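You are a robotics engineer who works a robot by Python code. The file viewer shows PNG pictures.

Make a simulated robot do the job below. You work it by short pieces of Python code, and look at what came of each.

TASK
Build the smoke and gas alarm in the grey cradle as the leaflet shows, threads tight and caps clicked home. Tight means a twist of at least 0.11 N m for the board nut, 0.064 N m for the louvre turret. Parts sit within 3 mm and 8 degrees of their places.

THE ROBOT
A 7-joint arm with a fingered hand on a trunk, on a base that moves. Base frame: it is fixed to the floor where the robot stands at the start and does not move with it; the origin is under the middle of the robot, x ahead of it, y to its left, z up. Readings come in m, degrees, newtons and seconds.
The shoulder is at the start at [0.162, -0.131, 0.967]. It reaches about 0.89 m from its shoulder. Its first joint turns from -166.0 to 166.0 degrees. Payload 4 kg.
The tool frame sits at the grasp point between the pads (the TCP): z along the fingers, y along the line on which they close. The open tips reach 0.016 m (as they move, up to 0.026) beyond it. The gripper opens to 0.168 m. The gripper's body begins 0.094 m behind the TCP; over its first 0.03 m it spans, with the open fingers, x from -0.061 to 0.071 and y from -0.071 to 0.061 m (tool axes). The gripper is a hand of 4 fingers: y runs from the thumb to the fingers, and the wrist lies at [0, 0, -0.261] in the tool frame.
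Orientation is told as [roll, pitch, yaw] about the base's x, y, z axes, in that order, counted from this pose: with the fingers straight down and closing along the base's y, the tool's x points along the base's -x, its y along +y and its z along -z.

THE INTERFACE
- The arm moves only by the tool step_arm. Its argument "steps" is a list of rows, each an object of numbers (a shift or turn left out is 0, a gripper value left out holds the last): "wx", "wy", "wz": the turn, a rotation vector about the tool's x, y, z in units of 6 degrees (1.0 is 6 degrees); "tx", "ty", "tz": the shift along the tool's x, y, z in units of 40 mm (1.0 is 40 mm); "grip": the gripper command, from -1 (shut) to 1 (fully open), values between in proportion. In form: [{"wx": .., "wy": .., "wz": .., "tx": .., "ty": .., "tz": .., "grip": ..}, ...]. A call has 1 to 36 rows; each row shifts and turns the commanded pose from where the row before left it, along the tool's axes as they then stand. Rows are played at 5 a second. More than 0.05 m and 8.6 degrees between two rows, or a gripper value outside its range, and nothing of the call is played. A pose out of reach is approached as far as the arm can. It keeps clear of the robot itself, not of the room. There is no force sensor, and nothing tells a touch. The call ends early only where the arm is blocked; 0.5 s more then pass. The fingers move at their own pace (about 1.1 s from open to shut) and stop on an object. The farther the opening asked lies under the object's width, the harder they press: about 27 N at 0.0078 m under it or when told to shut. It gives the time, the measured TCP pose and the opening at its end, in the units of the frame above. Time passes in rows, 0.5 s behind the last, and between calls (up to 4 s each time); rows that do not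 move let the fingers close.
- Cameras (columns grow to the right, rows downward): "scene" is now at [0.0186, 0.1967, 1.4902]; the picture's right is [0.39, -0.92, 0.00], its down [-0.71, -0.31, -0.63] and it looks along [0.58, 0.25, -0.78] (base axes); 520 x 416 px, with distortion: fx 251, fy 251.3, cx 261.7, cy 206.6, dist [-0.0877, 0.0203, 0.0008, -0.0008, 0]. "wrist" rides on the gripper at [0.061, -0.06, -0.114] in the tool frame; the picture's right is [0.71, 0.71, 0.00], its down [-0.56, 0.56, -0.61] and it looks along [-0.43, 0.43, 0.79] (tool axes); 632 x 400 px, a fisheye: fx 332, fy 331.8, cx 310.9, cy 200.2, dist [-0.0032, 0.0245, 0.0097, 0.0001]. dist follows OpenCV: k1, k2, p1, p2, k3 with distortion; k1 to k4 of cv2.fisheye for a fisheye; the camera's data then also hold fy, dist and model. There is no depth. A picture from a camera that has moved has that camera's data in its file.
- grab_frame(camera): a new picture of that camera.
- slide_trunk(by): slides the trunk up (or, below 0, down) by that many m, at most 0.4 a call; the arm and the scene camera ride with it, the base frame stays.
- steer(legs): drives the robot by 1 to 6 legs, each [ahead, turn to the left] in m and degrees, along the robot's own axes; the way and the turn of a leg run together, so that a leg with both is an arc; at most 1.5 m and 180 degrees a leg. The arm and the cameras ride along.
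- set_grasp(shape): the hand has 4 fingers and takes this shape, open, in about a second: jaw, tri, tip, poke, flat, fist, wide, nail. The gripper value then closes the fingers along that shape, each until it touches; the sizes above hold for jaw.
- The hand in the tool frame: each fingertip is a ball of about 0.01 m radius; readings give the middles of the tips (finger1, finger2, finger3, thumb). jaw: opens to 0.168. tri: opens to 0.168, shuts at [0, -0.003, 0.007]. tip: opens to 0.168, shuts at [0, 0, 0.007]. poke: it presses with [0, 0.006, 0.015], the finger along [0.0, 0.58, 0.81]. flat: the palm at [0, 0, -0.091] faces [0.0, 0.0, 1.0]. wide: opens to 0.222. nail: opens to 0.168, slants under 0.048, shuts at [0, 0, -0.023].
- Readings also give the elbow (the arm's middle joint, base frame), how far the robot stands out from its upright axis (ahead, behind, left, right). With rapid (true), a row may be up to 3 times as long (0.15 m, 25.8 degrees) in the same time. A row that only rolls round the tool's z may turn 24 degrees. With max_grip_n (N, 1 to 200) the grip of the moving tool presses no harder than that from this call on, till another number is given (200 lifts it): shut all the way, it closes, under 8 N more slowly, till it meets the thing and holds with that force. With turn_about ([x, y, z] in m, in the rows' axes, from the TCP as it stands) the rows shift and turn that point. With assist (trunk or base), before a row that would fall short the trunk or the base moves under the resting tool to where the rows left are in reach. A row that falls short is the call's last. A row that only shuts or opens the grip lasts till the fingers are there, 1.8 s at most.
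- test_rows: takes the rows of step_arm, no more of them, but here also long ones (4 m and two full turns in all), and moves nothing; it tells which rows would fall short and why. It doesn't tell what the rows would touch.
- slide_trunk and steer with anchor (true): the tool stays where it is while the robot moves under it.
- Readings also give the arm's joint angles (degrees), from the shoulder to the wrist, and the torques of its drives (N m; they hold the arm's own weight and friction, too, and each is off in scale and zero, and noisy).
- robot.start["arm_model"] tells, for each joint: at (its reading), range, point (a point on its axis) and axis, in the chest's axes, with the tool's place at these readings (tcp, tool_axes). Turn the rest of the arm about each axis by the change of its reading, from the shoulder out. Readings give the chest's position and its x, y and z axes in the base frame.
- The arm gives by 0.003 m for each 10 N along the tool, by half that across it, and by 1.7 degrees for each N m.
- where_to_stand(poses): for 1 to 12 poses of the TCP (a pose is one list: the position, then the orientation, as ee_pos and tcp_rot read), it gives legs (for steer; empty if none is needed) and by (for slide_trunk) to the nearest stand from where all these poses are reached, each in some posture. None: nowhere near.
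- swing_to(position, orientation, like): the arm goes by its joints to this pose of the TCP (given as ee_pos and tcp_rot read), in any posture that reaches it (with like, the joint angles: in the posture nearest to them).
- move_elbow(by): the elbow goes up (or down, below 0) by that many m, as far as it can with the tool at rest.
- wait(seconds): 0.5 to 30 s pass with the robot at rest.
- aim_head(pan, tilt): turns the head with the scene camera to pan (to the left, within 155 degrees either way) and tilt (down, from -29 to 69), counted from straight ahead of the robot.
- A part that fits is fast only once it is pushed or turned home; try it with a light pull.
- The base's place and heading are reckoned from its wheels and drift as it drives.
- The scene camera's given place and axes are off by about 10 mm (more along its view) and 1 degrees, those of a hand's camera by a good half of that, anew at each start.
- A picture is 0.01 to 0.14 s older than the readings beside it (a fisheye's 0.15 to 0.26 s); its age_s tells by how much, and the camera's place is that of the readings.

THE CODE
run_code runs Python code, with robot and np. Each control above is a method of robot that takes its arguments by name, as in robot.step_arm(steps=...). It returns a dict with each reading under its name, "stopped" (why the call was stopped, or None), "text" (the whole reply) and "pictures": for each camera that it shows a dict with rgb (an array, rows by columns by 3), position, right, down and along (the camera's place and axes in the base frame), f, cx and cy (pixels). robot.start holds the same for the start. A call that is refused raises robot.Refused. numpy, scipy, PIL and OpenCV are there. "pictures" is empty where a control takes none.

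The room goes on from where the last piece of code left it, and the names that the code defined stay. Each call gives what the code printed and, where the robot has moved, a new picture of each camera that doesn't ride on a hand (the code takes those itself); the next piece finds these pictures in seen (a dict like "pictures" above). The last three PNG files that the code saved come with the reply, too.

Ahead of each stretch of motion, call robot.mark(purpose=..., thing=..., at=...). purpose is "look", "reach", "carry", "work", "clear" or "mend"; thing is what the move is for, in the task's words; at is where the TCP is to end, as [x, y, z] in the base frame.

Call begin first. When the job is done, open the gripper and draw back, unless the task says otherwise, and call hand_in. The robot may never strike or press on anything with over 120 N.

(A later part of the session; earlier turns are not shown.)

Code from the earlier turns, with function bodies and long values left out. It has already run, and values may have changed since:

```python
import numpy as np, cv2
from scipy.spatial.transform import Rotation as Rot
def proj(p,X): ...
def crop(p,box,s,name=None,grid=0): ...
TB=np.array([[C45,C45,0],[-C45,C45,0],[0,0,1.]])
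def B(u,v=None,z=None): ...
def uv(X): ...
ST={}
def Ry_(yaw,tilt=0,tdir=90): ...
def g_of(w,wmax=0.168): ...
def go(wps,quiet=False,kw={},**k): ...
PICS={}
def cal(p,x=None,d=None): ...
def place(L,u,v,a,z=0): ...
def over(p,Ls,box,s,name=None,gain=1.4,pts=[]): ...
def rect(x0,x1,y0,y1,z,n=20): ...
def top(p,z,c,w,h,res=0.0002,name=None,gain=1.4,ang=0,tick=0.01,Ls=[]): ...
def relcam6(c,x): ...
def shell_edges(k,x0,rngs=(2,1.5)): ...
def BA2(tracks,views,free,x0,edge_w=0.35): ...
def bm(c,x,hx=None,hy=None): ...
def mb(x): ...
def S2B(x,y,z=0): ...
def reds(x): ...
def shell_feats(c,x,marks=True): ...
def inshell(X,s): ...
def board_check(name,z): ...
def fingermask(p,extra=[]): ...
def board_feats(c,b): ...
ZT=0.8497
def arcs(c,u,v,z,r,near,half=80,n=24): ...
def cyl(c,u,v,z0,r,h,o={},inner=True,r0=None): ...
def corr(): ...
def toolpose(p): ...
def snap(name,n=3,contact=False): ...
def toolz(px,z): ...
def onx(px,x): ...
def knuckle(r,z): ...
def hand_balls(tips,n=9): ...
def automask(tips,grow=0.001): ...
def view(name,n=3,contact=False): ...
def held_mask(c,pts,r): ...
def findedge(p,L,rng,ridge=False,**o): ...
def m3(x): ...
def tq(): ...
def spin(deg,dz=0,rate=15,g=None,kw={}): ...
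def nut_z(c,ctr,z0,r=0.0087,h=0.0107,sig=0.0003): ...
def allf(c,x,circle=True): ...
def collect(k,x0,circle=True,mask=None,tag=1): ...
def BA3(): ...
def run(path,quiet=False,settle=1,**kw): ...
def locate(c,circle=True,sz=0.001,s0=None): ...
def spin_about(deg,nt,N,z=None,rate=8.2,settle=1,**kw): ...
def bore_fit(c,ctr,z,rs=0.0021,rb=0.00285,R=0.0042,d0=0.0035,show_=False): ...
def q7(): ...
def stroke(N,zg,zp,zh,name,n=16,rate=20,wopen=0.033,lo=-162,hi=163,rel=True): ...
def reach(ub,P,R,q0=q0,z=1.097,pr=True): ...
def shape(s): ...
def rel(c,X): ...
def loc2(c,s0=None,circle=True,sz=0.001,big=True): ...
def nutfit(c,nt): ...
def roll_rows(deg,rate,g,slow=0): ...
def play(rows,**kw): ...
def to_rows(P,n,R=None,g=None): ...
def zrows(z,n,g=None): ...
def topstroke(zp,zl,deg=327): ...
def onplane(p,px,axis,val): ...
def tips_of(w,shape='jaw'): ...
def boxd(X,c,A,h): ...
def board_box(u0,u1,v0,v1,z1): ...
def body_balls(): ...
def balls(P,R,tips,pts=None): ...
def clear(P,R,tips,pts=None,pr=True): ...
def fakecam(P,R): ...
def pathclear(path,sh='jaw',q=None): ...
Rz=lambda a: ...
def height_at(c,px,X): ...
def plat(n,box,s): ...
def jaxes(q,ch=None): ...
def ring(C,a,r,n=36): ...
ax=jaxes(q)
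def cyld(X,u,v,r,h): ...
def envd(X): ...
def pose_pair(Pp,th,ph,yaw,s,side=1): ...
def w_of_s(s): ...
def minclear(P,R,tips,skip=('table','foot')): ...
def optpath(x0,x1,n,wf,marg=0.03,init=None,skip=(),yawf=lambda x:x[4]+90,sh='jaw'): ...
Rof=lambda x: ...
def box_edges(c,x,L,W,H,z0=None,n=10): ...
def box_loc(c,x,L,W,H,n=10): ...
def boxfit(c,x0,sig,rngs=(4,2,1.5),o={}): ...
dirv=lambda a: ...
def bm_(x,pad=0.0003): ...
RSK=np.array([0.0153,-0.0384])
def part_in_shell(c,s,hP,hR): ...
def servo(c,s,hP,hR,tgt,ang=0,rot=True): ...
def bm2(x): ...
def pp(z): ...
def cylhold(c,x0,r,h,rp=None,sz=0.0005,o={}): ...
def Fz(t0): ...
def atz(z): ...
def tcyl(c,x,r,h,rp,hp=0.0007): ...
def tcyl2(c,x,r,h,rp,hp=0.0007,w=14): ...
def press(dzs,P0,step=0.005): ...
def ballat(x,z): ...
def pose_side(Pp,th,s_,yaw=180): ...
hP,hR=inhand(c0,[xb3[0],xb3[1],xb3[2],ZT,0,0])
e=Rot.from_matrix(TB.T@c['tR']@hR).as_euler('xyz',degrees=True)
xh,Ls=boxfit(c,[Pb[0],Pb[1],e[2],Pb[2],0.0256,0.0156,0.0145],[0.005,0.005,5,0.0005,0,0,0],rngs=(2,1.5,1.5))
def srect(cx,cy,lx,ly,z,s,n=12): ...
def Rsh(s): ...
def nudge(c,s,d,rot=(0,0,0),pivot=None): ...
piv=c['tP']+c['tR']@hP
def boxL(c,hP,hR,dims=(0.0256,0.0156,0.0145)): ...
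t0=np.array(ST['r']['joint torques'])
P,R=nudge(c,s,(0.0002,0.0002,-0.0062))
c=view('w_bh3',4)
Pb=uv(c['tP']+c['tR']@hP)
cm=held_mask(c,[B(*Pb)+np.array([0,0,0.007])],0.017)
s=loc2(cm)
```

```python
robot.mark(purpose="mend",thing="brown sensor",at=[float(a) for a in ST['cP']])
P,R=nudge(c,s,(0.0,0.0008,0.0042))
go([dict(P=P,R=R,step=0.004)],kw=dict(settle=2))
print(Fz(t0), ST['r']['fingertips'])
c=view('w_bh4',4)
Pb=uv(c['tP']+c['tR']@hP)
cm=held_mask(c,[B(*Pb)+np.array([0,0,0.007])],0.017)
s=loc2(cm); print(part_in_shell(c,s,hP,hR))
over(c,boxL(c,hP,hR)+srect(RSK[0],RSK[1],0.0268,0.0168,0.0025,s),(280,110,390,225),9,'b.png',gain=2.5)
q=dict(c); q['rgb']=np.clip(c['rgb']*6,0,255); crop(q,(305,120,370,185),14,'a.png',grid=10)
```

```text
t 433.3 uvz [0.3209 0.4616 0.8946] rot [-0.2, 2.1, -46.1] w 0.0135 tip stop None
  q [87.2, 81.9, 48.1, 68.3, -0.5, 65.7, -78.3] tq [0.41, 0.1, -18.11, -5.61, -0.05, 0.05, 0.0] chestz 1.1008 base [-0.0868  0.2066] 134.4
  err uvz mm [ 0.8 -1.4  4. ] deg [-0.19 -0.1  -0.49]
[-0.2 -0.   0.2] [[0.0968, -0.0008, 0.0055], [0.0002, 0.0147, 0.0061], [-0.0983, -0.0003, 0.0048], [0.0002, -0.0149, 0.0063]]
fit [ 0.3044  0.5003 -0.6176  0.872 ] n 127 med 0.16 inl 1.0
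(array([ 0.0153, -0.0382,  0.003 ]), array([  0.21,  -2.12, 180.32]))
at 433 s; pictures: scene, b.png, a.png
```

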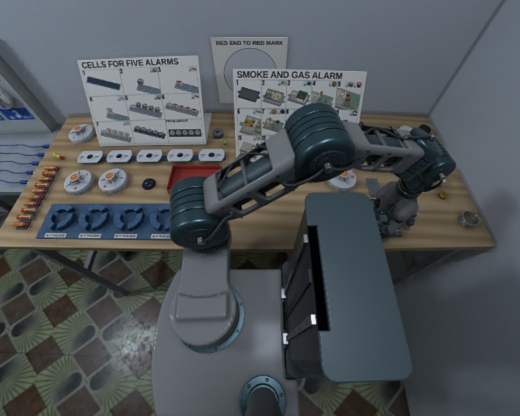

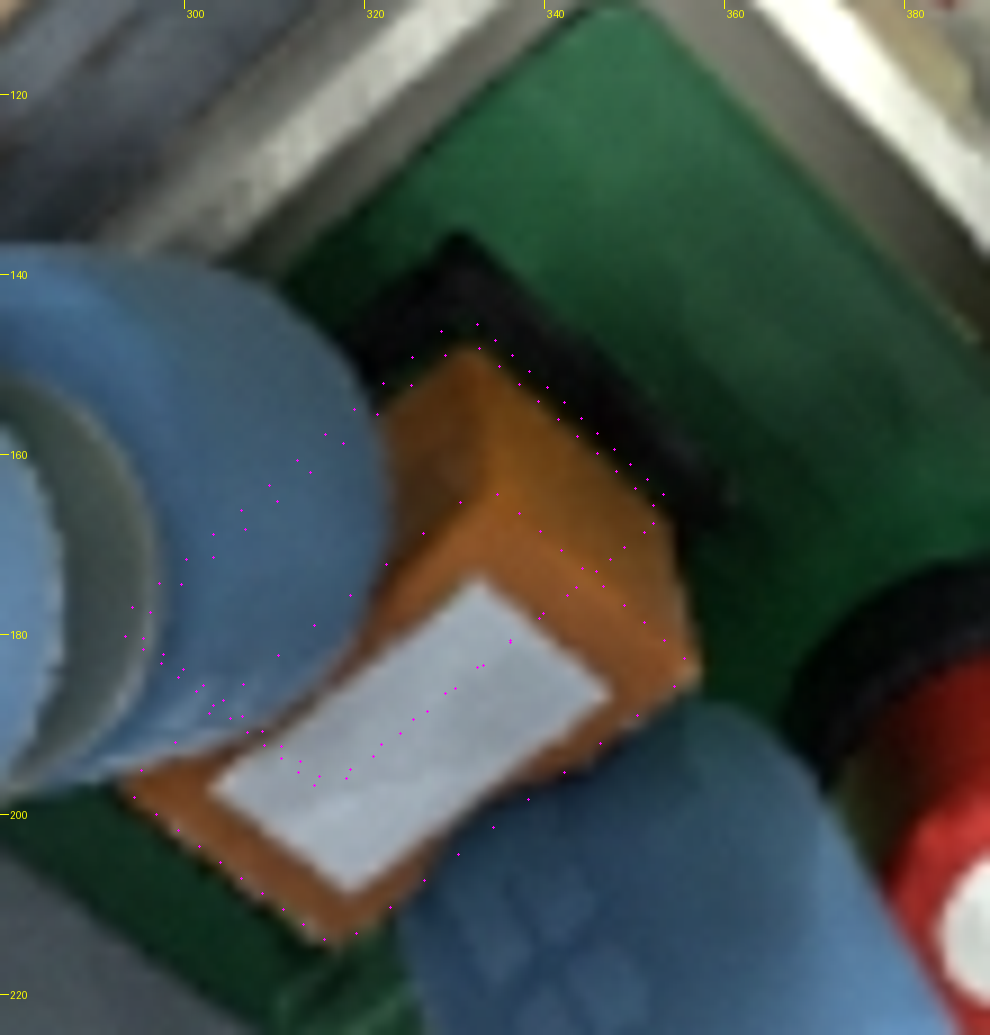

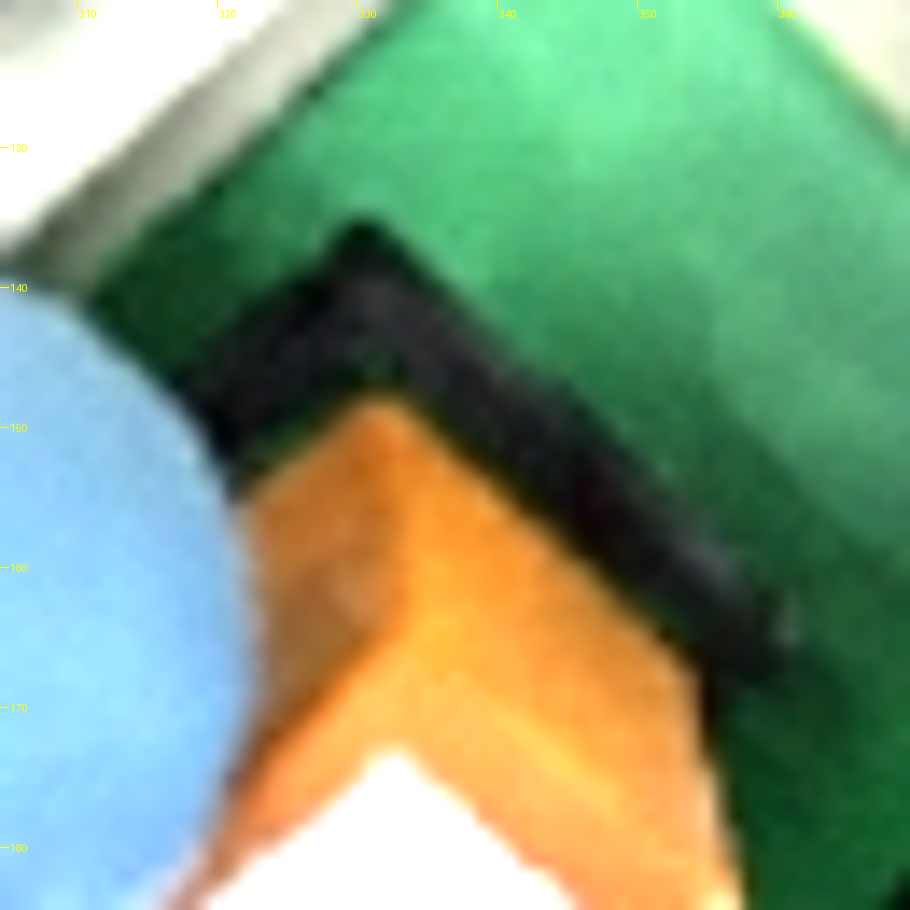

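```python
from scipy.ndimage import map_coordinates
def prof(c,s,A,Bp,width_dir,half,z,n=61,m=15):
    A=np.array(A,float);Bp=np.array(Bp,float);out=[]
    for t in np.linspace(0,1,n):
        p=A+(Bp-A)*t
        L=np.array([[*(p+np.array(width_dir)*k),z] for k in np.linspace(-half,half,m)])
        q=proj(c,np.array([B(*x_) for x_ in place(L,s[0],s[1],s[2],s[3])]))
        out.append([*p]+[map_coordinates(c['rgb'][...,k].astype(float),[q[:,1],q[:,0]],order=3).mean() for k in range(3)])
    return np.array(out)
import matplotlib; matplotlib.use('Agg'); import matplotlib.pyplot as plt
fig,ax=plt.subplots(2,3,figsize=(15,8))
for j,nm in enumerate(['w_bh','w_bh3','w_bh4']):
    cc=c if nm=='w_bh4' else cal(nm)
    Pb=uv(cc['tP']+cc['tR']@hP)
    cmm=dict(cc); cmm.setdefault('mask',c['mask'])
    ss=loc2(held_mask(cmm,[B(*Pb)+np.array([0,0,0.007])],0.017))
    a=prof(cc,ss,(0.0055,-0.055),(0.0055,-0.042),(1,0),0.001,0.0025)
    b=prof(cc,ss,(-0.006,-0.039),(0.007,-0.039),(0,1),0.004,0.0025)
    for k,col in enumerate('rgb'):
        ax[0,j].plot(a[:,1]*1000,a[:,2+k],col); ax[1,j].plot(b[:,0]*1000,b[:,2+k],col)
    for a_ in ax[:,j]: a_.set_ylim(0,60); a_.grid(); a_.set_title(nm+' z=%.4f'%cc['tP'][2])
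plt.savefig('a.png',dpi=75); plt.close()
```

```text
Traceback (most recent call last):
  File "code210", line 10, in <module>
    import matplotlib; matplotlib.use('Agg'); import matplotlib.pyplot as plt
    ^^^^^^^^^^^^^^^^^
ModuleNotFoundError: No module named 'matplotlib'
at 433 s; pictures: none, as the robot has not moved
```

```python
for j,nm in enumerate(['w_bh','w_bh3','w_bh4']):
    cc=c if nm=='w_bh4' else cal(nm)
    Pb=uv(cc['tP']+cc['tR']@hP)
    cmm=dict(cc); cmm.setdefault('mask',c['mask'])
    ss=loc2(held_mask(cmm,[B(*Pb)+np.array([0,0,0.007])],0.017))
    a=prof(cc,ss,(0.005,-0.053),(0.005,-0.042),(1,0),0.001,0.0025,n=23)
    b=prof(cc,ss,(-0.005,-0.039),(0.006,-0.039),(0,1),0.004,0.0025,n=23)
    print(nm,'z',cc['tP'][2].round(4))
    print(' y',np.round(a[:,1]*1000,1).tolist()); print(' R',a[:,2].round().astype(int).tolist()); print(' G',a[:,3].round().astype(int).tolist())
    print(' x',np.round(b[:,0]*1000,1).tolist()); print(' R',b[:,2].round().astype(int).tolist()); print(' G',b[:,3].round().astype(int).tolist())
print(inshell(uv(c['position']),s))
```

```text
fit [ 0.3042  0.5004 -0.6211  0.8724] n 144 med 0.15 inl 0.97
w_bh z 0.9026
 y [-53.0, -52.5, -52.0, -51.5, -51.0, -50.5, -50.0, -49.5, -49.0, -48.5, -48.0, -47.5, -47.0, -46.5, -46.0, -45.5, -45.0, -44.5, -44.0, -43.5, -43.0, -42.5, -42.0]
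 R [5, 5, 5, 7, 7, 5, 5, 5, 6, 7, 7, 5, 4, 3, 3, 2, 2, 2, 2, 2, 2, 2, 3]
 G [13, 14, 14, 16, 13, 9, 7, 6, 6, 8, 9, 7, 7, 9, 11, 10, 9, 9, 9, 8, 7, 7, 7]
 x [-5.0, -4.5, -4.0, -3.5, -3.0, -2.5, -2.0, -1.5, -1.0, -0.5, 0.0, 0.5, 1.0, 1.5, 2.0, 2.5, 3.0, 3.5, 4.0, 4.5, 5.0, 5.5, 6.0]
 R [8, 7, 7, 8, 8, 8, 9, 6, 5, 4, 5, 5, 4, 3, 4, 4, 3, 2, 2, 2, 7, 21, 36]
 G [21, 18, 18, 18, 19, 19, 18, 13, 8, 7, 6, 6, 6, 6, 8, 9, 9, 7, 6, 5, 7, 16, 26]
fit [ 0.3038  0.4996 -0.5849  0.8712] n 134 med 0.19 inl 0.99
w_bh3 z 0.892
 y [-53.0, -52.5, -52.0, -51.5, -51.0, -50.5, -50.0, -49.5, -49.0, -48.5, -48.0, -47.5, -47.0, -46.5, -46.0, -45.5, -45.0, -44.5, -44.0, -43.5, -43.0, -42.5, -42.0]
 R [2, 2, 2, 3, 6, 5, 4, 3, 2, 2, 2, 2, 3, 10, 23, 30, 31, 31, 33, 35, 38, 41, 44]
 G [7, 8, 8, 8, 10, 8, 5, 4, 3, 3, 3, 2, 2, 5, 14, 19, 18, 18, 19, 21, 23, 25, 27]
 x [-5.0, -4.5, -4.0, -3.5, -3.0, -2.5, -2.0, -1.5, -1.0, -0.5, 0.0, 0.5, 1.0, 1.5, 2.0, 2.5, 3.0, 3.5, 4.0, 4.5, 5.0, 5.5, 6.0]
 R [9, 7, 7, 7, 6, 6, 7, 6, 5, 5, 4, 3, 3, 3, 5, 15, 33, 43, 46, 47, 48, 48, 48]
 G [21, 19, 18, 18, 17, 16, 16, 12, 8, 6, 4, 4, 3, 3, 4, 11, 23, 29, 29, 30, 30, 30, 29]
fit [ 0.3044  0.5003 -0.6176  0.872 ] n 127 med 0.16 inl 1.0
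w_bh4 z 0.8945
 y [-53.0, -52.5, -52.0, -51.5, -51.0, -50.5, -50.0, -49.5, -49.0, -48.5, -48.0, -47.5, -47.0, -46.5, -46.0, -45.5, -45.0, -44.5, -44.0, -43.5, -43.0, -42.5, -42.0]
 R [3, 3, 3, 4, 4, 3, 3, 4, 3, 4, 3, 3, 2, 3, 8, 17, 27, 30, 32, 33, 35, 36, 37]
 G [10, 11, 11, 11, 9, 6, 5, 4, 4, 4, 4, 4, 4, 6, 8, 13, 18, 18, 18, 18, 20, 21, 22]
 x [-5.0, -4.5, -4.0, -3.5, -3.0, -2.5, -2.0, -1.5, -1.0, -0.5, 0.0, 0.5, 1.0, 1.5, 2.0, 2.5, 3.0, 3.5, 4.0, 4.5, 5.0, 5.5, 6.0]
 R [9, 8, 8, 8, 7, 7, 8, 7, 6, 6, 5, 4, 4, 3, 5, 13, 27, 37, 40, 41, 42, 42, 42]
 G [22, 20, 20, 19, 18, 18, 18, 13, 9, 8, 5, 4, 4, 4, 5, 10, 19, 23, 24, 25, 25, 25, 25]
[-0.0381 -0.1054  0.1417]
at 433 s; pictures: none, as the robot has not moved
```

```python
robot.mark(purpose="carry",thing="brown sensor",at=[float(a) for a in ST['cP']+np.array([0,0,-0.005])])
P,R=nudge(c,s,(0.0001,0.0,-0.0052))
go([dict(P=P,R=R,step=0.003)],kw=dict(settle=2))
print(Fz(t0), ST['r']['fingertips'])
c=view('w_bh5',4)
Pb=uv(c['tP']+c['tR']@hP)
cm=held_mask(c,[B(*Pb)+np.array([0,0,0.007])],0.017)
s=loc2(cm); print(part_in_shell(c,s,hP,hR))
over(c,boxL(c,hP,hR)+srect(RSK[0],RSK[1],0.0268,0.0168,0.0025,s),(280,110,390,225),9,'b.png',gain=2.5)
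```

```text
t 434.4 uvz [0.321  0.4609 0.8897] rot [-0.2, 2.1, -46.1] w 0.0135 tip stop None
  q [87.2, 81.9, 48.5, 68.4, -0.5, 65.2, -78.2] tq [0.13, -0.39, -17.82, -5.22, 0.04, 0.07, -0.01] chestz 1.1009 base [-0.0868  0.2066] 134.4
  err uvz mm [ 0.9 -2.1  4.3] deg [-0.19 -0.1  -0.49]
[ 0.1 -0.2  1. ] [[0.0968, -0.0008, 0.0055], [0.0008, 0.0145, 0.0068], [-0.0983, -0.0003, 0.0048], [0.0002, -0.0149, 0.0063]]
fit [ 0.3037  0.4991 -0.6037  0.8719] n 136 med 0.22 inl 0.99
(array([ 0.0156, -0.0382, -0.0012]), array([  0.27,  -2.18, 180.31]))
at 434 s; pictures: scene, b.png
```

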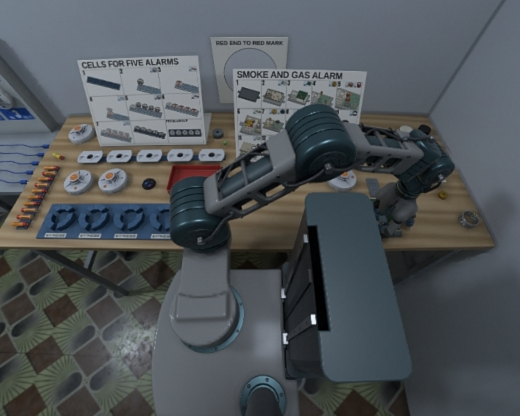

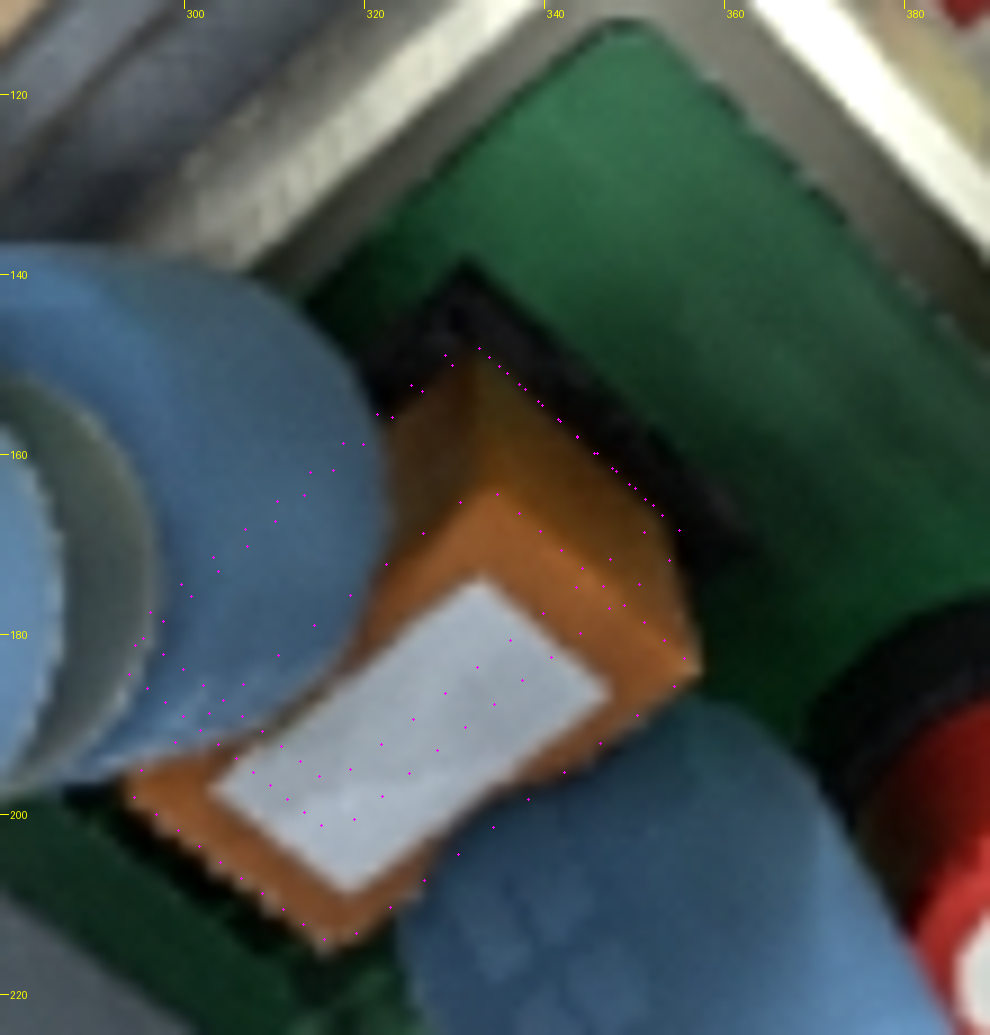

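```python
P0=ST['cP'].copy()
robot.mark(purpose="work",thing="brown sensor",at=[float(a) for a in P0+np.array([0,0,0.008])])
go([dict(P=P0+np.array([0,0,-0.0012]))],kw=dict(settle=0),quiet=True)
play([dict(grip=g_of(0.022)),dict()],max_grip_n=200)
Rl=Ry_(-45.6)
go([dict(P=P0+np.array([0,0,0.022]),step=0.01)],kw=dict(settle=0),quiet=True)
play([dict(grip=-1),dict()],max_grip_n=200)
c=view('w_bs',4); crop(c,(160,60,480,300),4,'a.png'); print(ST['r']['fingertips'],ST['r']['grip_width'])
xs,Ls=boxfit(c,[*S2B(RSK[0],RSK[1],0)[:2],-0.6,s[3]-0.0025,0.0256,0.0156,0.0145],[0.005,0.005,5,0.002,0,0,0],rngs=(3,2,1.5))
s=loc2(c); print(inshell(np.array([xs[0],xs[1],xs[3]]),s), inshell(uv(c['tP']),s))
```

```text
err uvz mm [ 1.6 -1.   4.6] deg [-0.19 -0.1  -0.49]
t 436.2 q7 -78.2 P [0.321  0.4629 0.8872] err [ 0.9 -0.1  3. ] tq [0.75, 0.58, -17.37, -5.01, 0.21, 0.08, 0.03] tips [[97, -1, 6], [0, 18, 6], [-98, 0, 5], [0, -19, 5]]
  err uvz mm [ 0.3 -0.7  3.1] deg [-0.19 -0.1  -0.49]
t 439.3 q7 -78.1 P [0.3204 0.4624 0.9104] err [ 0.2 -0.6  3. ] tq [0.39, -0.16, -17.86, -5.34, 0.06, 0.07, -0.01] tips [[116, 0, -6], [0, 6, 7], [-115, 0, -6], [0, -6, 5]]
[[0.1163, 0.0004, -0.0056], [0.0002, 0.0056, 0.0068], [-0.1146, 0.0002, -0.0057], [-0.0004, -0.0055, 0.0046]] 0.0
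fit [ 0.3191  0.4627 -0.5634  0.8687  0.0256  0.0156  0.0145] n 29 med 0.09 inl 0.97
fit [ 0.3033  0.4998 -0.6625  0.8716] n 161 med 0.14 inl 0.99
[ 0.0162 -0.037  -0.0029] [ 0.0174 -0.0375  0.0394]
at 439 s; pictures: scene, a.png
```

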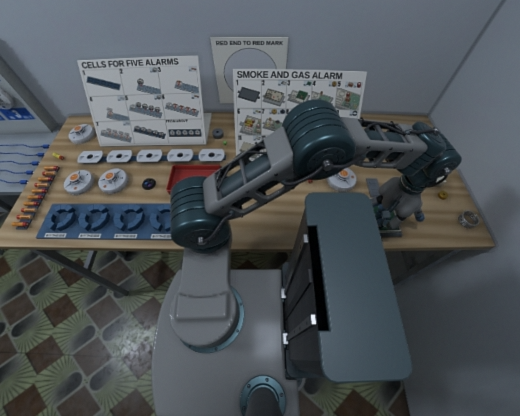

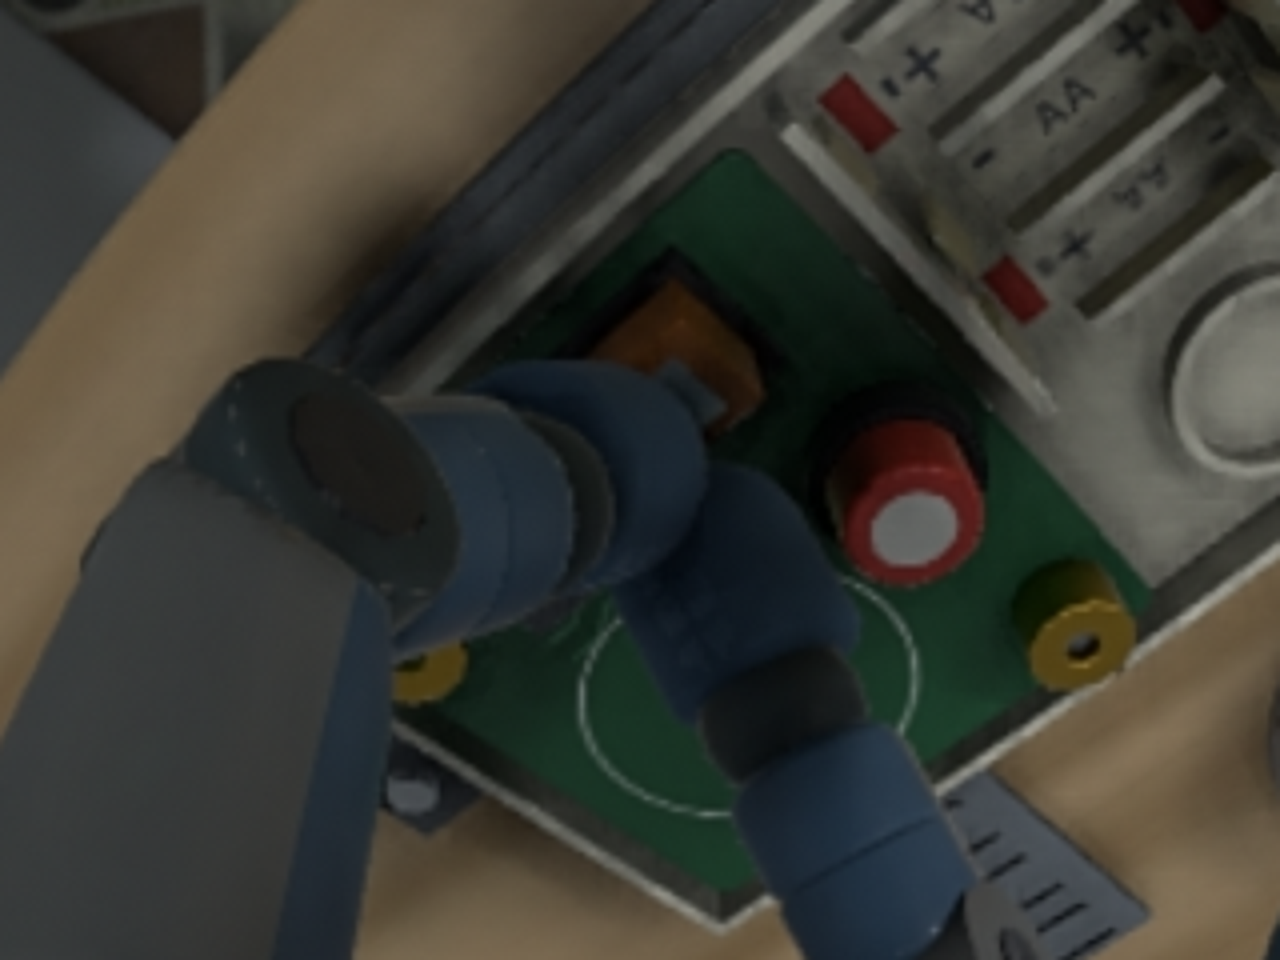

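```python
t0=np.array(ST['r']['joint torques'])
P1,R1=nudge(c,s,(-0.0012,-0.0003,0))
robot.mark(purpose="work",thing="brown sensor",at=[float(a) for a in P1+np.array([0,0,-0.01])])
go([dict(P=P1+np.array([0,0,-0.019]),R=R1,step=0.006)],kw=dict(settle=1))
print(Fz(t0),ST['r']['fingertips'])
robot.mark(purpose="clear",thing="brown sensor",at=[float(a) for a in P1+np.array([0,0,0.02])])
go([dict(P=P1+np.array([0,0,0.002]),step=0.015),dict(P=P1+B(-0.03,0.02,0.028),R=Ry_(-52),g=g_of(0.07))],kw=dict(settle=2,max_grip_n=200))
c=view('w_bs2',6); crop(c,(0,0,632,400),2,'a.png')
s=loc2(c)
top(c,s[3]-0.003,S2B(-0.045,-0.022)[:2],0.11,0.08,res=0.0001,name='b.png',gain=1.8)
```

```text
t 440.8 uvz [0.3209 0.4629 0.901 ] rot [0.1, 1.5, -45.8] w 0.0 tip stop None
  q [87.2, 81.9, 47.2, 68.4, -1.0, 65.8, -78.0] tq [1.18, 1.11, -7.17, -0.29, 0.37, -0.28, 0.07] chestz 1.1018 base [-0.0868  0.2066] 134.4
  err uvz mm [ 1.9  0.2 12.6] deg [ 0.11 -0.7  -0.2 ]
[-1.4  1.5 21.6] [[0.0973, 0.0003, 0.0044], [-0.0002, 0.0057, 0.0058], [-0.0979, 0.0006, 0.0048], [-0.0002, -0.007, 0.0064]]
t 442.6 uvz [0.2911 0.4829 0.9396] rot [-0.2, -0.2, -52.3] w 0.0681 tip stop None
  q [81.0, 84.7, 40.1, 72.7, 0.6, 67.1, -69.6] tq [0.49, -0.2, -17.01, -5.87, 0.01, 0.08, -0.04] chestz 1.1007 base [-0.0868  0.2066] 134.4
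  err uvz mm [2.2 0.2 4.2] deg [-0.22 -0.17 -0.3 ]
fit [ 0.3039  0.4998 -0.6247  0.8719] n 280 med 0.16 inl 0.96
at 443 s; pictures: scene, a.png, b.png
```

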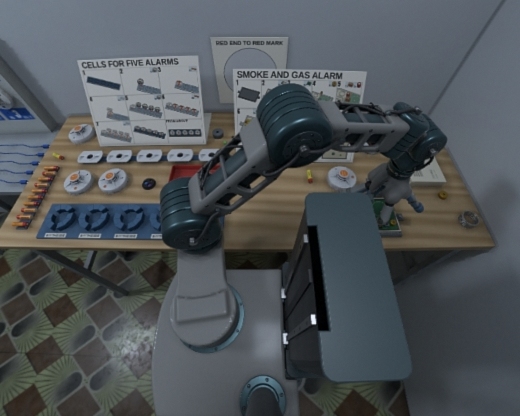

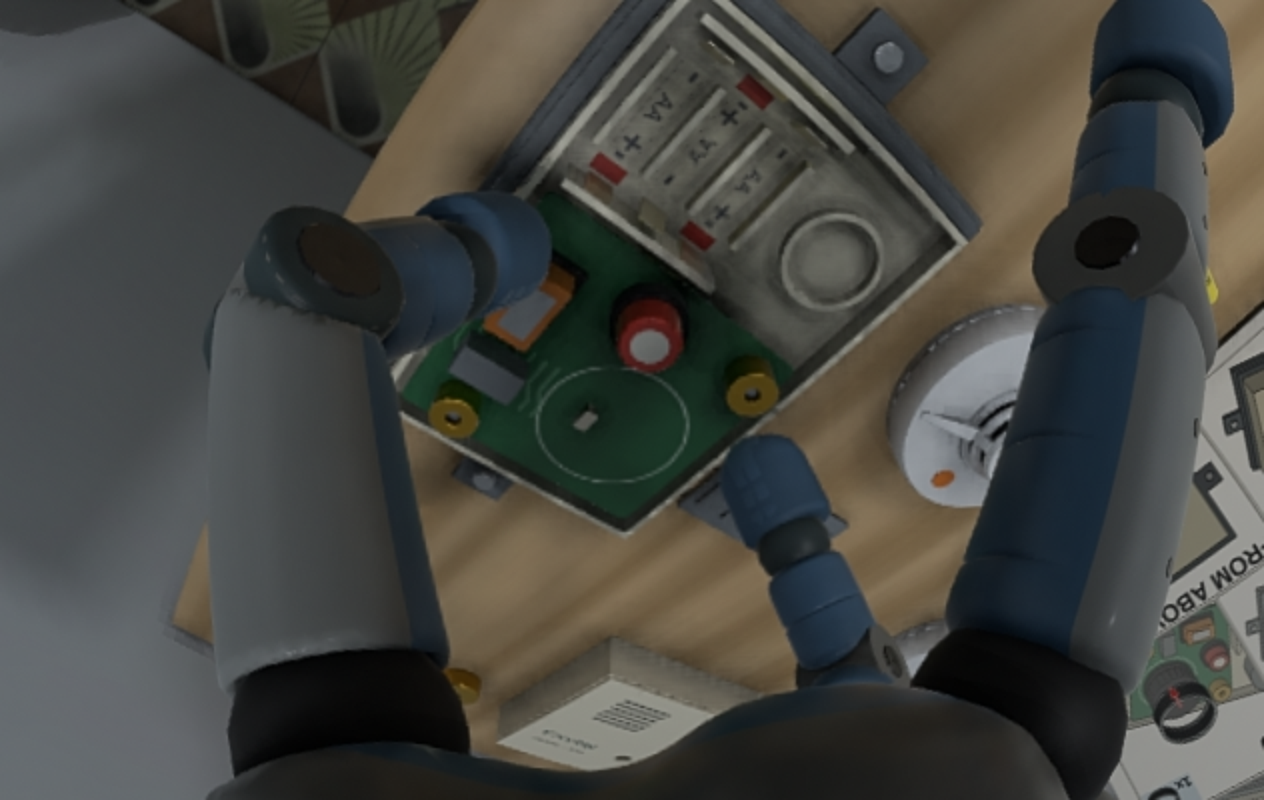

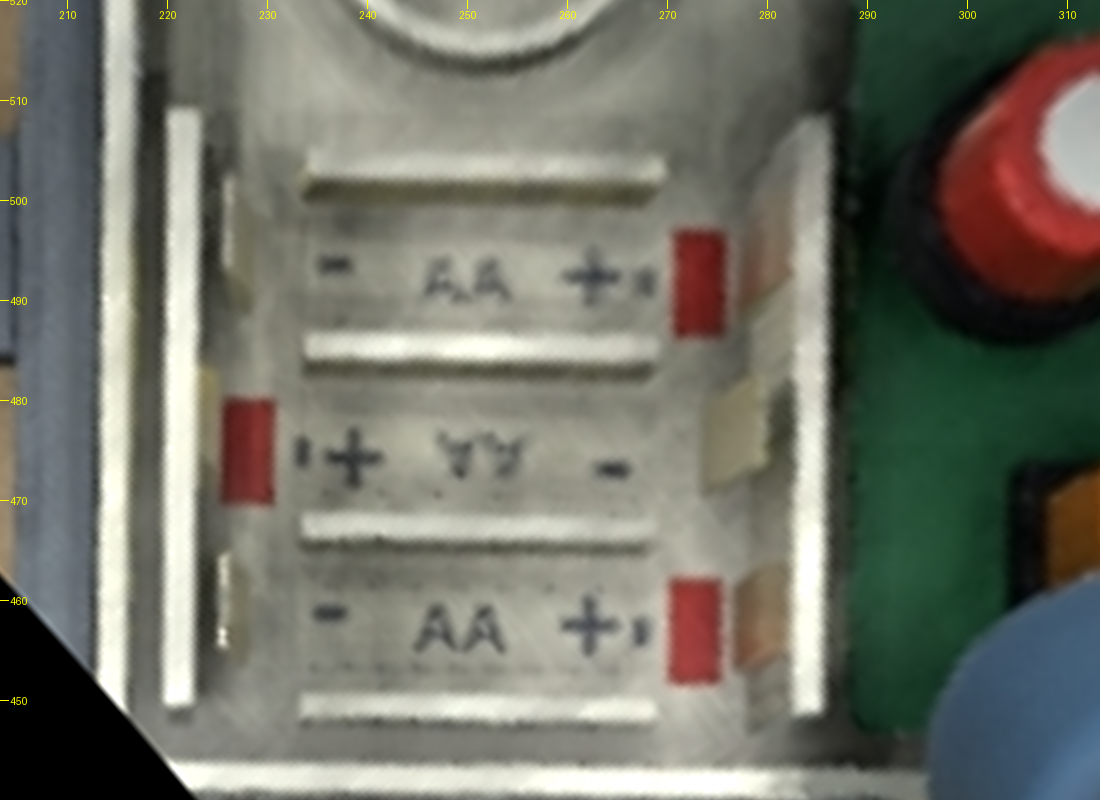

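```python
out=[]
for nm,p in PICS.items():
    try:
        if p.get('model')!='fisheye': continue
        X=B(*S2B(-0.052,-0.024,0)); q=proj(p,X)[0]; d=np.linalg.norm(np.array(p['position'])-X)
        if 40<q[0]<600 and 30<q[1]<370 and d<0.3: out.append((nm,np.round(uv(np.array(p['position'])-X),3).tolist(),q.round().tolist()))
    except Exception as e: pass
for o in out: print(o)
```

```text
at 443 s; pictures: none, as the robot has not moved
```

```python
print(list(PICS.keys()))
p=PICS['w_bs2']; print(p.keys())
out=[]
for nm in PICS:
    try:
        p=cal(nm)
        if p.get('model')!='fisheye': continue
        X=B(*S2B(-0.052,-0.024,0)); q=np.array(proj(p,X)).reshape(-1); d=np.linalg.norm(np.array(p['position'])-X)
        if 40<q[0]<600 and 30<q[1]<370 and d<0.3: out.append((nm,np.round(uv(np.array(p['position'])-X),3).tolist(),q.round().tolist()))
    except Exception as e: err=e
for o in out: print(o)
```

```text
['leaf1', 'leaf2', 'crad1', 'shell1', 'W0', 'shell2', 'shell3', 'shell4', 'shell5', 'shell6', 'shell7', 'shell8', 'shell9', 'shell10', 'press1', 'press2', 'side1', 'board1', 'board2', 'board3', 'nail1', 'board4', 'board5', 'board6', 'board7', 'board8', 'board9', 'board10', 'nut1a', 'nut1b', 'nut1c', 'nut1d', 'nut1e', 'nut1f', 'nut1t0', 'nut1t1', 'nut1t2', 'nut1u0', 'nut1u1', 'nut1u2', 'nut1v', 'nut1w', 'nut1x', 'nut1y0', 'nut1y1', 'nut1y2', 'nut1y3', 'nut1z0', 'nut1z1', 'nut1A', 'nut1B', 'nut1C', 'nut1D', 'nut1E', 'nut1F', 'nut1G', 'nut1H', 'nut1Ig', 'nut1I', 'nut1Jg', 'nut1J', 'nut1K', 'nut1L', 'nut2a', 'sc_m09', 'nut2b', 'nut2c', 'nut2d', 'nut2e', 'nut2f', 'nut2g', 'nut2h', 'nut2i', 'nut2j', 'nut2k', 'back1', 'sc_back1', 'back2', 'brown1', 'brown2', 'brown3', 'brown4', 'brown5', 'sc_brown5', 'brown6', 'brown7', 'brown8', 'brown9', 'brown10', 'red1',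 'red2', 'red3', 'red4', 'red5', 'red6', 'red7', 'red8', 'red9', 'red10', 'red11', 'red12', 'red13', 'red14', 'brown11', 'brown12', 'brown13', 'brown14', 'brown15', 'brown16', 'brown17', 'brown18', 'brown19', 'brown20', 'brown21', 'w_hold', 'w_low', 'w_rel', 'w_bg', 'w_bg2', 'w_bg3', 'w_bh', 'w_bh2', 'w_bh3', 'w_bh4', 'w_bh5', 'w_bs', 'w_bs2']
dict_keys(['position', 'right', 'down', 'along', 'f', 'cx', 'cy', 'fy', 'dist', 'model', 'age_s', 'rgb', 'P', 'R', 'tips', 'r', 'cP', 'cR', 'contact', 'mask'])
('crad1', [-0.058, -0.089, 0.23], [302.0, 124.0])
('shell2', [-0.268, -0.039, 0.13], [47.0, 270.0])
('shell5', [-0.007, -0.046, 0.133], [376.0, 73.0])
('shell6', [-0.006, -0.047, 0.123], [384.0, 79.0])
('shell7', [-0.007, -0.048, 0.124], [383.0, 82.0])
('shell8', [-0.008, -0.049, 0.125], [382.0, 86.0])
('shell9', [-0.009, -0.048, 0.122], [382.0, 85.0])
('shell10', [-0.01, -0.046, 0.173], [360.0, 56.0])
('press1', [0.008, -0.051, 0.151], [401.0, 51.0])
('press2', [0.009, -0.051, 0.125], [417.0, 63.0])
('side1', [0.226, -0.083, 0.171], [471.0, 260.0])
('board6', [0.04, -0.084, 0.149], [483.0, 57.0])
('board7', [0.038, -0.082, 0.142], [486.0, 60.0])
('board8', [0.039, -0.083, 0.135], [495.0, 64.0])
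('board9', [0.028, -0.075, 0.169], [448.0, 52.0])
('nut1d', [0.132, 0.023, 0.15], [448.0, 186.0])
('nut1e', [0.132, 0.024, 0.14], [456.0, 195.0])
('nut1f', [0.131, 0.023, 0.135], [457.0, 200.0])
('nut1t0', [0.058, -0.029, 0.135], [444.0, 65.0])
('nut1t2', [-0.034, 0.094, 0.135], [166.0, 148.0])
('nut1u0', [0.015, 0.143, 0.134], [207.0, 238.0])
('nut1u1', [0.085, 0.141, 0.134], [294.0, 276.0])
('nut1u2', [0.131, 0.097, 0.134], [382.0, 267.0])
('nut1v', [0.132, 0.096, 0.14], [380.0, 260.0])
('nut1w', [0.132, 0.023, 0.141], [455.0, 194.0])
('nut1x', [0.132, 0.024, 0.141], [455.0, 195.0])
('nut1y0', [0.083, -0.022, 0.134], [472.0, 97.0])
('nut1y2', [-0.034, 0.026, 0.133], [221.0, 45.0])
('nut1y3', [-0.034, 0.096, 0.133], [169.0, 152.0])
('nut1z0', [0.045, 0.149, 0.134], [247.0, 261.0])
('nut1z1', [0.128, 0.101, 0.133], [382.0, 267.0])
('nut1A', [0.13, 0.101, 0.141], [378.0, 261.0])
('nut1B', [0.13, 0.101, 0.141], [378.0, 261.0])
('nut1C', [0.13, 0.021, 0.14], [459.0, 189.0])
('nut1D', [0.13, 0.019, 0.133], [461.0, 196.0])
('nut1E', [0.131, 0.021, 0.135], [464.0, 195.0])
('nut1F', [0.131, 0.021, 0.134], [464.0, 195.0])
('nut1G', [0.129, 0.101, 0.135], [381.0, 266.0])
('nut1H', [0.131, 0.101, 0.14], [378.0, 261.0])
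('nut1Ig', [0.131, 0.103, 0.137], [379.0, 268.0])
('nut1I', [0.129, 0.102, 0.14], [377.0, 263.0])
('nut1Jg', [0.13, 0.103, 0.138], [377.0, 265.0])
('nut1J', [0.129, 0.103, 0.14], [377.0, 261.0])
('nut1K', [0.024, 0.147, 0.14], [220.0, 240.0])
('nut1L', [0.061, 0.152, 0.139], [262.0, 268.0])
('nut2f', [0.061, -0.079, 0.145], [519.0, 33.0])
('nut2g', [0.061, -0.08, 0.136], [533.0, 41.0])
('nut2i', [0.208, -0.033, 0.145], [351.0, 301.0])
('nut2j', [0.186, -0.074, 0.151], [427.0, 268.0])
('nut2k', [0.196, 0.038, 0.146], [222.0, 284.0])
('brown5', [-0.005, -0.007, 0.204], [297.0, 261.0])
('brown6', [0.039, -0.008, 0.177], [297.0, 342.0])
('brown7', [0.039, -0.007, 0.173], [298.0, 345.0])
('brown8', [0.04, -0.008, 0.172], [296.0, 345.0])
('brown9', [0.042, -0.009, 0.196], [298.0, 340.0])
('brown10', [0.033, -0.009, 0.178], [295.0, 338.0])
('red3', [0.047, 0.107, 0.185], [237.0, 155.0])
('red4', [0.047, 0.113, 0.147], [226.0, 198.0])
('red5', [0.049, 0.111, 0.138], [221.0, 204.0])
('red6', [0.047, 0.111, 0.135], [220.0, 209.0])
('red7', [0.047, 0.111, 0.141], [224.0, 201.0])
('red8', [0.048, 0.112, 0.16], [230.0, 184.0])
('red9', [0.048, 0.064, 0.161], [220.0, 205.0])
('red10', [0.047, 0.114, 0.147], [226.0, 188.0])
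('red11', [0.051, 0.131, 0.129], [227.0, 183.0])
('red12', [0.051, 0.131, 0.124], [224.0, 190.0])
('red13', [0.046, 0.111, 0.166], [233.0, 177.0])
('red14', [0.047, 0.11, 0.166], [232.0, 176.0])
('brown11', [-0.01, 0.075, 0.175], [326.0, 114.0])
('brown12', [-0.076, 0.049, 0.164], [344.0, 145.0])
('brown13', [-0.077, 0.05, 0.141], [349.0, 168.0])
('brown14', [-0.074, 0.051, 0.136], [345.0, 171.0])
('brown15', [-0.074, 0.05, 0.165], [341.0, 143.0])
('brown16', [-0.192, 0.097, 0.126], [406.0, 315.0])
('brown17', [-0.193, 0.097, 0.131], [404.0, 310.0])
('brown18', [-0.178, 0.093, 0.132], [397.0, 299.0])
('brown19', [-0.201, 0.125, 0.096], [381.0, 157.0])
('brown20', [-0.2, 0.125, 0.081], [398.0, 163.0])
('brown21', [-0.1, 0.126, 0.124], [506.0, 252.0])
('w_hold', [-0.1, 0.126, 0.124], [506.0, 252.0])
('w_low', [-0.1, 0.125, 0.112], [513.0, 266.0])
('w_rel', [-0.101, 0.125, 0.117], [509.0, 260.0])
('w_bg', [-0.194, 0.092, 0.149], [395.0, 290.0])
('w_bg2', [-0.194, 0.093, 0.115], [403.0, 328.0])
('w_bg3', [-0.194, 0.092, 0.114], [404.0, 329.0])
('w_bh', [0.008, -0.081, 0.148], [443.0, 95.0])
('w_bh2', [0.013, -0.084, 0.144], [446.0, 103.0])
('w_bh3', [0.013, -0.083, 0.14], [450.0, 106.0])
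('w_bh4', [0.014, -0.083, 0.142], [447.0, 102.0])
('w_bh5', [0.014, -0.084, 0.138], [452.0, 108.0])
('w_bs', [0.013, -0.083, 0.159], [434.0, 92.0])
('w_bs2', [-0.028, -0.055, 0.186], [356.0, 80.0])
at 443 s; pictures: none, as the robot has not moved
```

```python
from PIL import Image, ImageDraw
def sh2b(L,s):
    L=np.array(L,float).reshape(-1,3); return (TB@place(L,s[0],s[1],s[2],s[3]).T).T
def plane_img(c,s,O,ex,ey,xr,yr,res=0.0001,gain=1.6,tick=0.005):
    xs=np.arange(xr[0],xr[1],res); ys=np.arange(yr[1],yr[0],-res)
    XX,YY=np.meshgrid(xs,ys)
    L=np.array(O)[None]+XX.reshape(-1,1)*np.array(ex)[None]+YY.reshape(-1,1)*np.array(ey)[None]
    q=np.array(proj(c,sh2b(L,s))).reshape(len(ys),len(xs),2).astype(np.float32)
    im=cv2.remap(c['rgb'].astype(np.float32),q[...,0],q[...,1],cv2.INTER_CUBIC)
    im=Image.fromarray(np.clip(im*gain,0,255).astype(np.uint8)); d=ImageDraw.Draw(im)
    for k in np.arange(np.ceil(xr[0]/tick),xr[1]/tick):
        X=(k*tick-xr[0])/res; d.line([X,0,X,8],fill=(255,255,0)); d.text((X-8,9),'%d'%round(k*tick*1000),fill=(255,255,0))
    for k in np.arange(np.ceil(yr[0]/tick),yr[1]/tick):
        Y=(yr[1]-k*tick)/res; d.line([0,Y,8,Y],fill=(255,255,0)); d.text((10,Y-5),'%d'%round(k*tick*1000),fill=(255,255,0))
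    return im
def stack(ims,name,horiz=False):
    if horiz:
        W=sum(i.width for i in ims);H=max(i.height for i in ims); o=Image.new('RGB',(W,H)); x=0
        for i in ims: o.paste(i,(x,0)); x+=i.width
    else:
        W=max(i.width for i in ims);H=sum(i.height for i in ims); o=Image.new('RGB',(W,H)); y=0
        for i in ims: o.paste(i,(0,y)); y+=i.height
    o.save(name); return o
print(np.round(TB@np.array([0.3,0.5,0.8])-B(0.3,0.5,0.8),6))
VS={}
for nm in ['w_bs','w_bs2','brown11','nut1K','shell7','red13']:
    cc=cal(nm); 
    if cc.get('mask') is None: cc['mask']=np.ones((400,632),np.uint8)
    VS[nm]=(cc,loc2(cc))
ims=[]
for nm,y in [('w_bs',-0.029),('w_bs',-0.047),('nut1K',-0.019),('nut1K',-0.001),('red13',-0.019)]:
    cc,ss=VS[nm]; ims.append(plane_img(cc,ss,(0,y,0),(1,0,0),(0,0,1),(-0.092,-0.012),(-0.014,0.012),res=0.0001))
stack(ims,'a.png')
```

```text
[0. 0. 0.]
fit [ 0.3033  0.4998 -0.6625  0.8716] n 161 med 0.14 inl 0.99
fit [ 0.3039  0.4998 -0.6247  0.8719] n 280 med 0.16 inl 0.96
fit [ 0.304   0.5006 -0.4486  0.8718] n 167 med 0.13 inl 0.95
fit [ 0.3028  0.5012 -0.5074  0.8726] n 42 med 0.59 inl 0.88
fit [ 0.304   0.4994 -0.8144  0.8771] n 128 med 0.14 inl 0.99
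fit [ 0.3038  0.5012 -0.3118  0.87  ] n 129 med 0.27 inl 0.94
at 443 s; pictures: a.png
```

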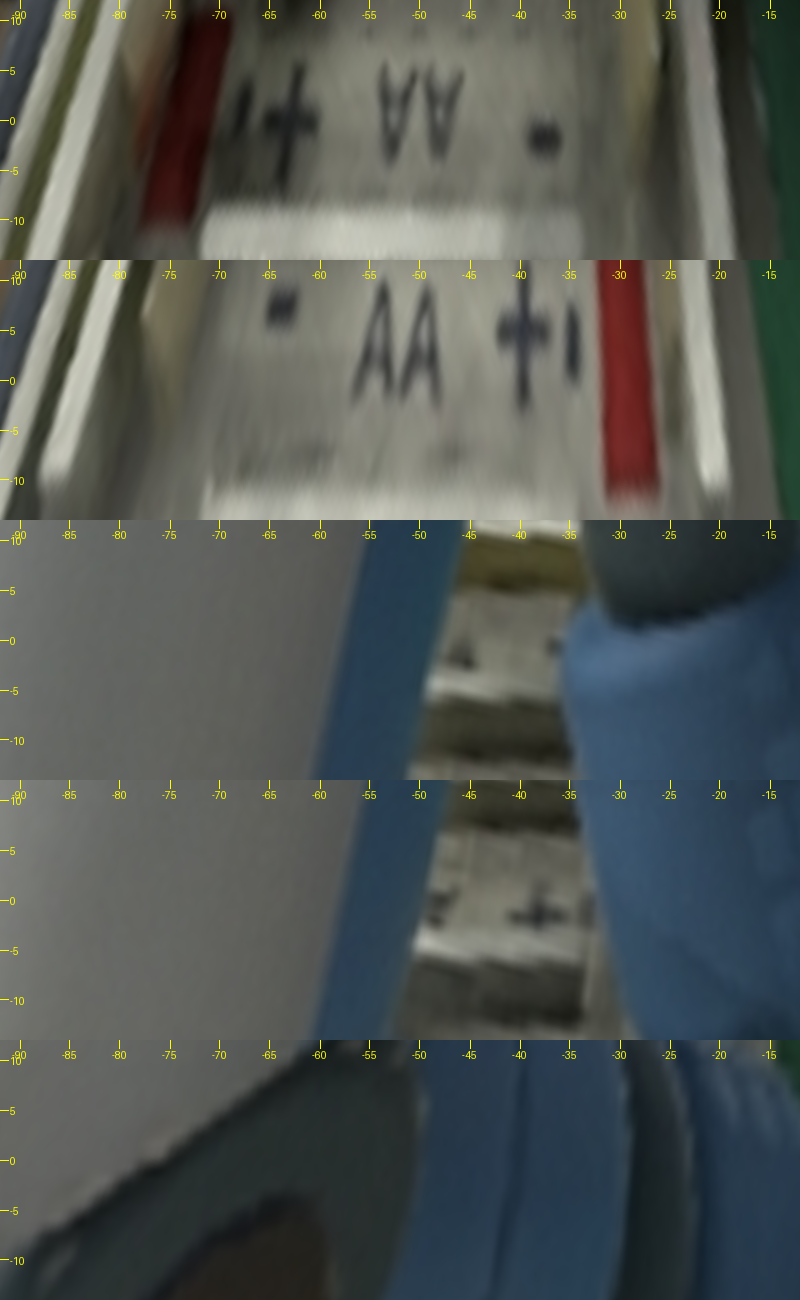

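```python
robot.mark(purpose="reach",thing="AA cell",at=[float(a) for a in B(0.1435,0.661,0.869)])
shape('jaw')
Ph=B(0.1435,0.661,0.903)
go([dict(P=B(0.17,0.60,0.935),R=Ry_(278),g=g_of(0.07)),dict(P=Ph+np.array([0,0,0.012]),R=Ry_(270),g=g_of(0.055)),dict(P=Ph,R=Ry_(270),g=g_of(0.055),step=0.015)],kw=dict(settle=2,max_grip_n=200))
c=view('c1a',4); crop(c,(0,0,632,400),2,'a.png')
top(c,ZT+0.00725,(0.1435,0.661),0.08,0.08,res=0.0001,name='b.png',gain=1.4)
```

```text
t 446.3 uvz [0.1459 0.6619 0.9053] rot [-0.2, 0.0, -90.1] w 0.0547 jaw stop None
  q [64.5, 74.9, 42.3, 76.1, 0.2, 61.7, -5.1] tq [0.26, -0.13, -17.5, -5.25, -0.02, 0.05, -0.02] chestz 1.1007 base [-0.0868  0.2066] 134.4
  err uvz mm [2.4 0.9 2.3] deg [-0.14  0.14 -0.1 ]
at 446 s; pictures: scene, a.png, b.png
```

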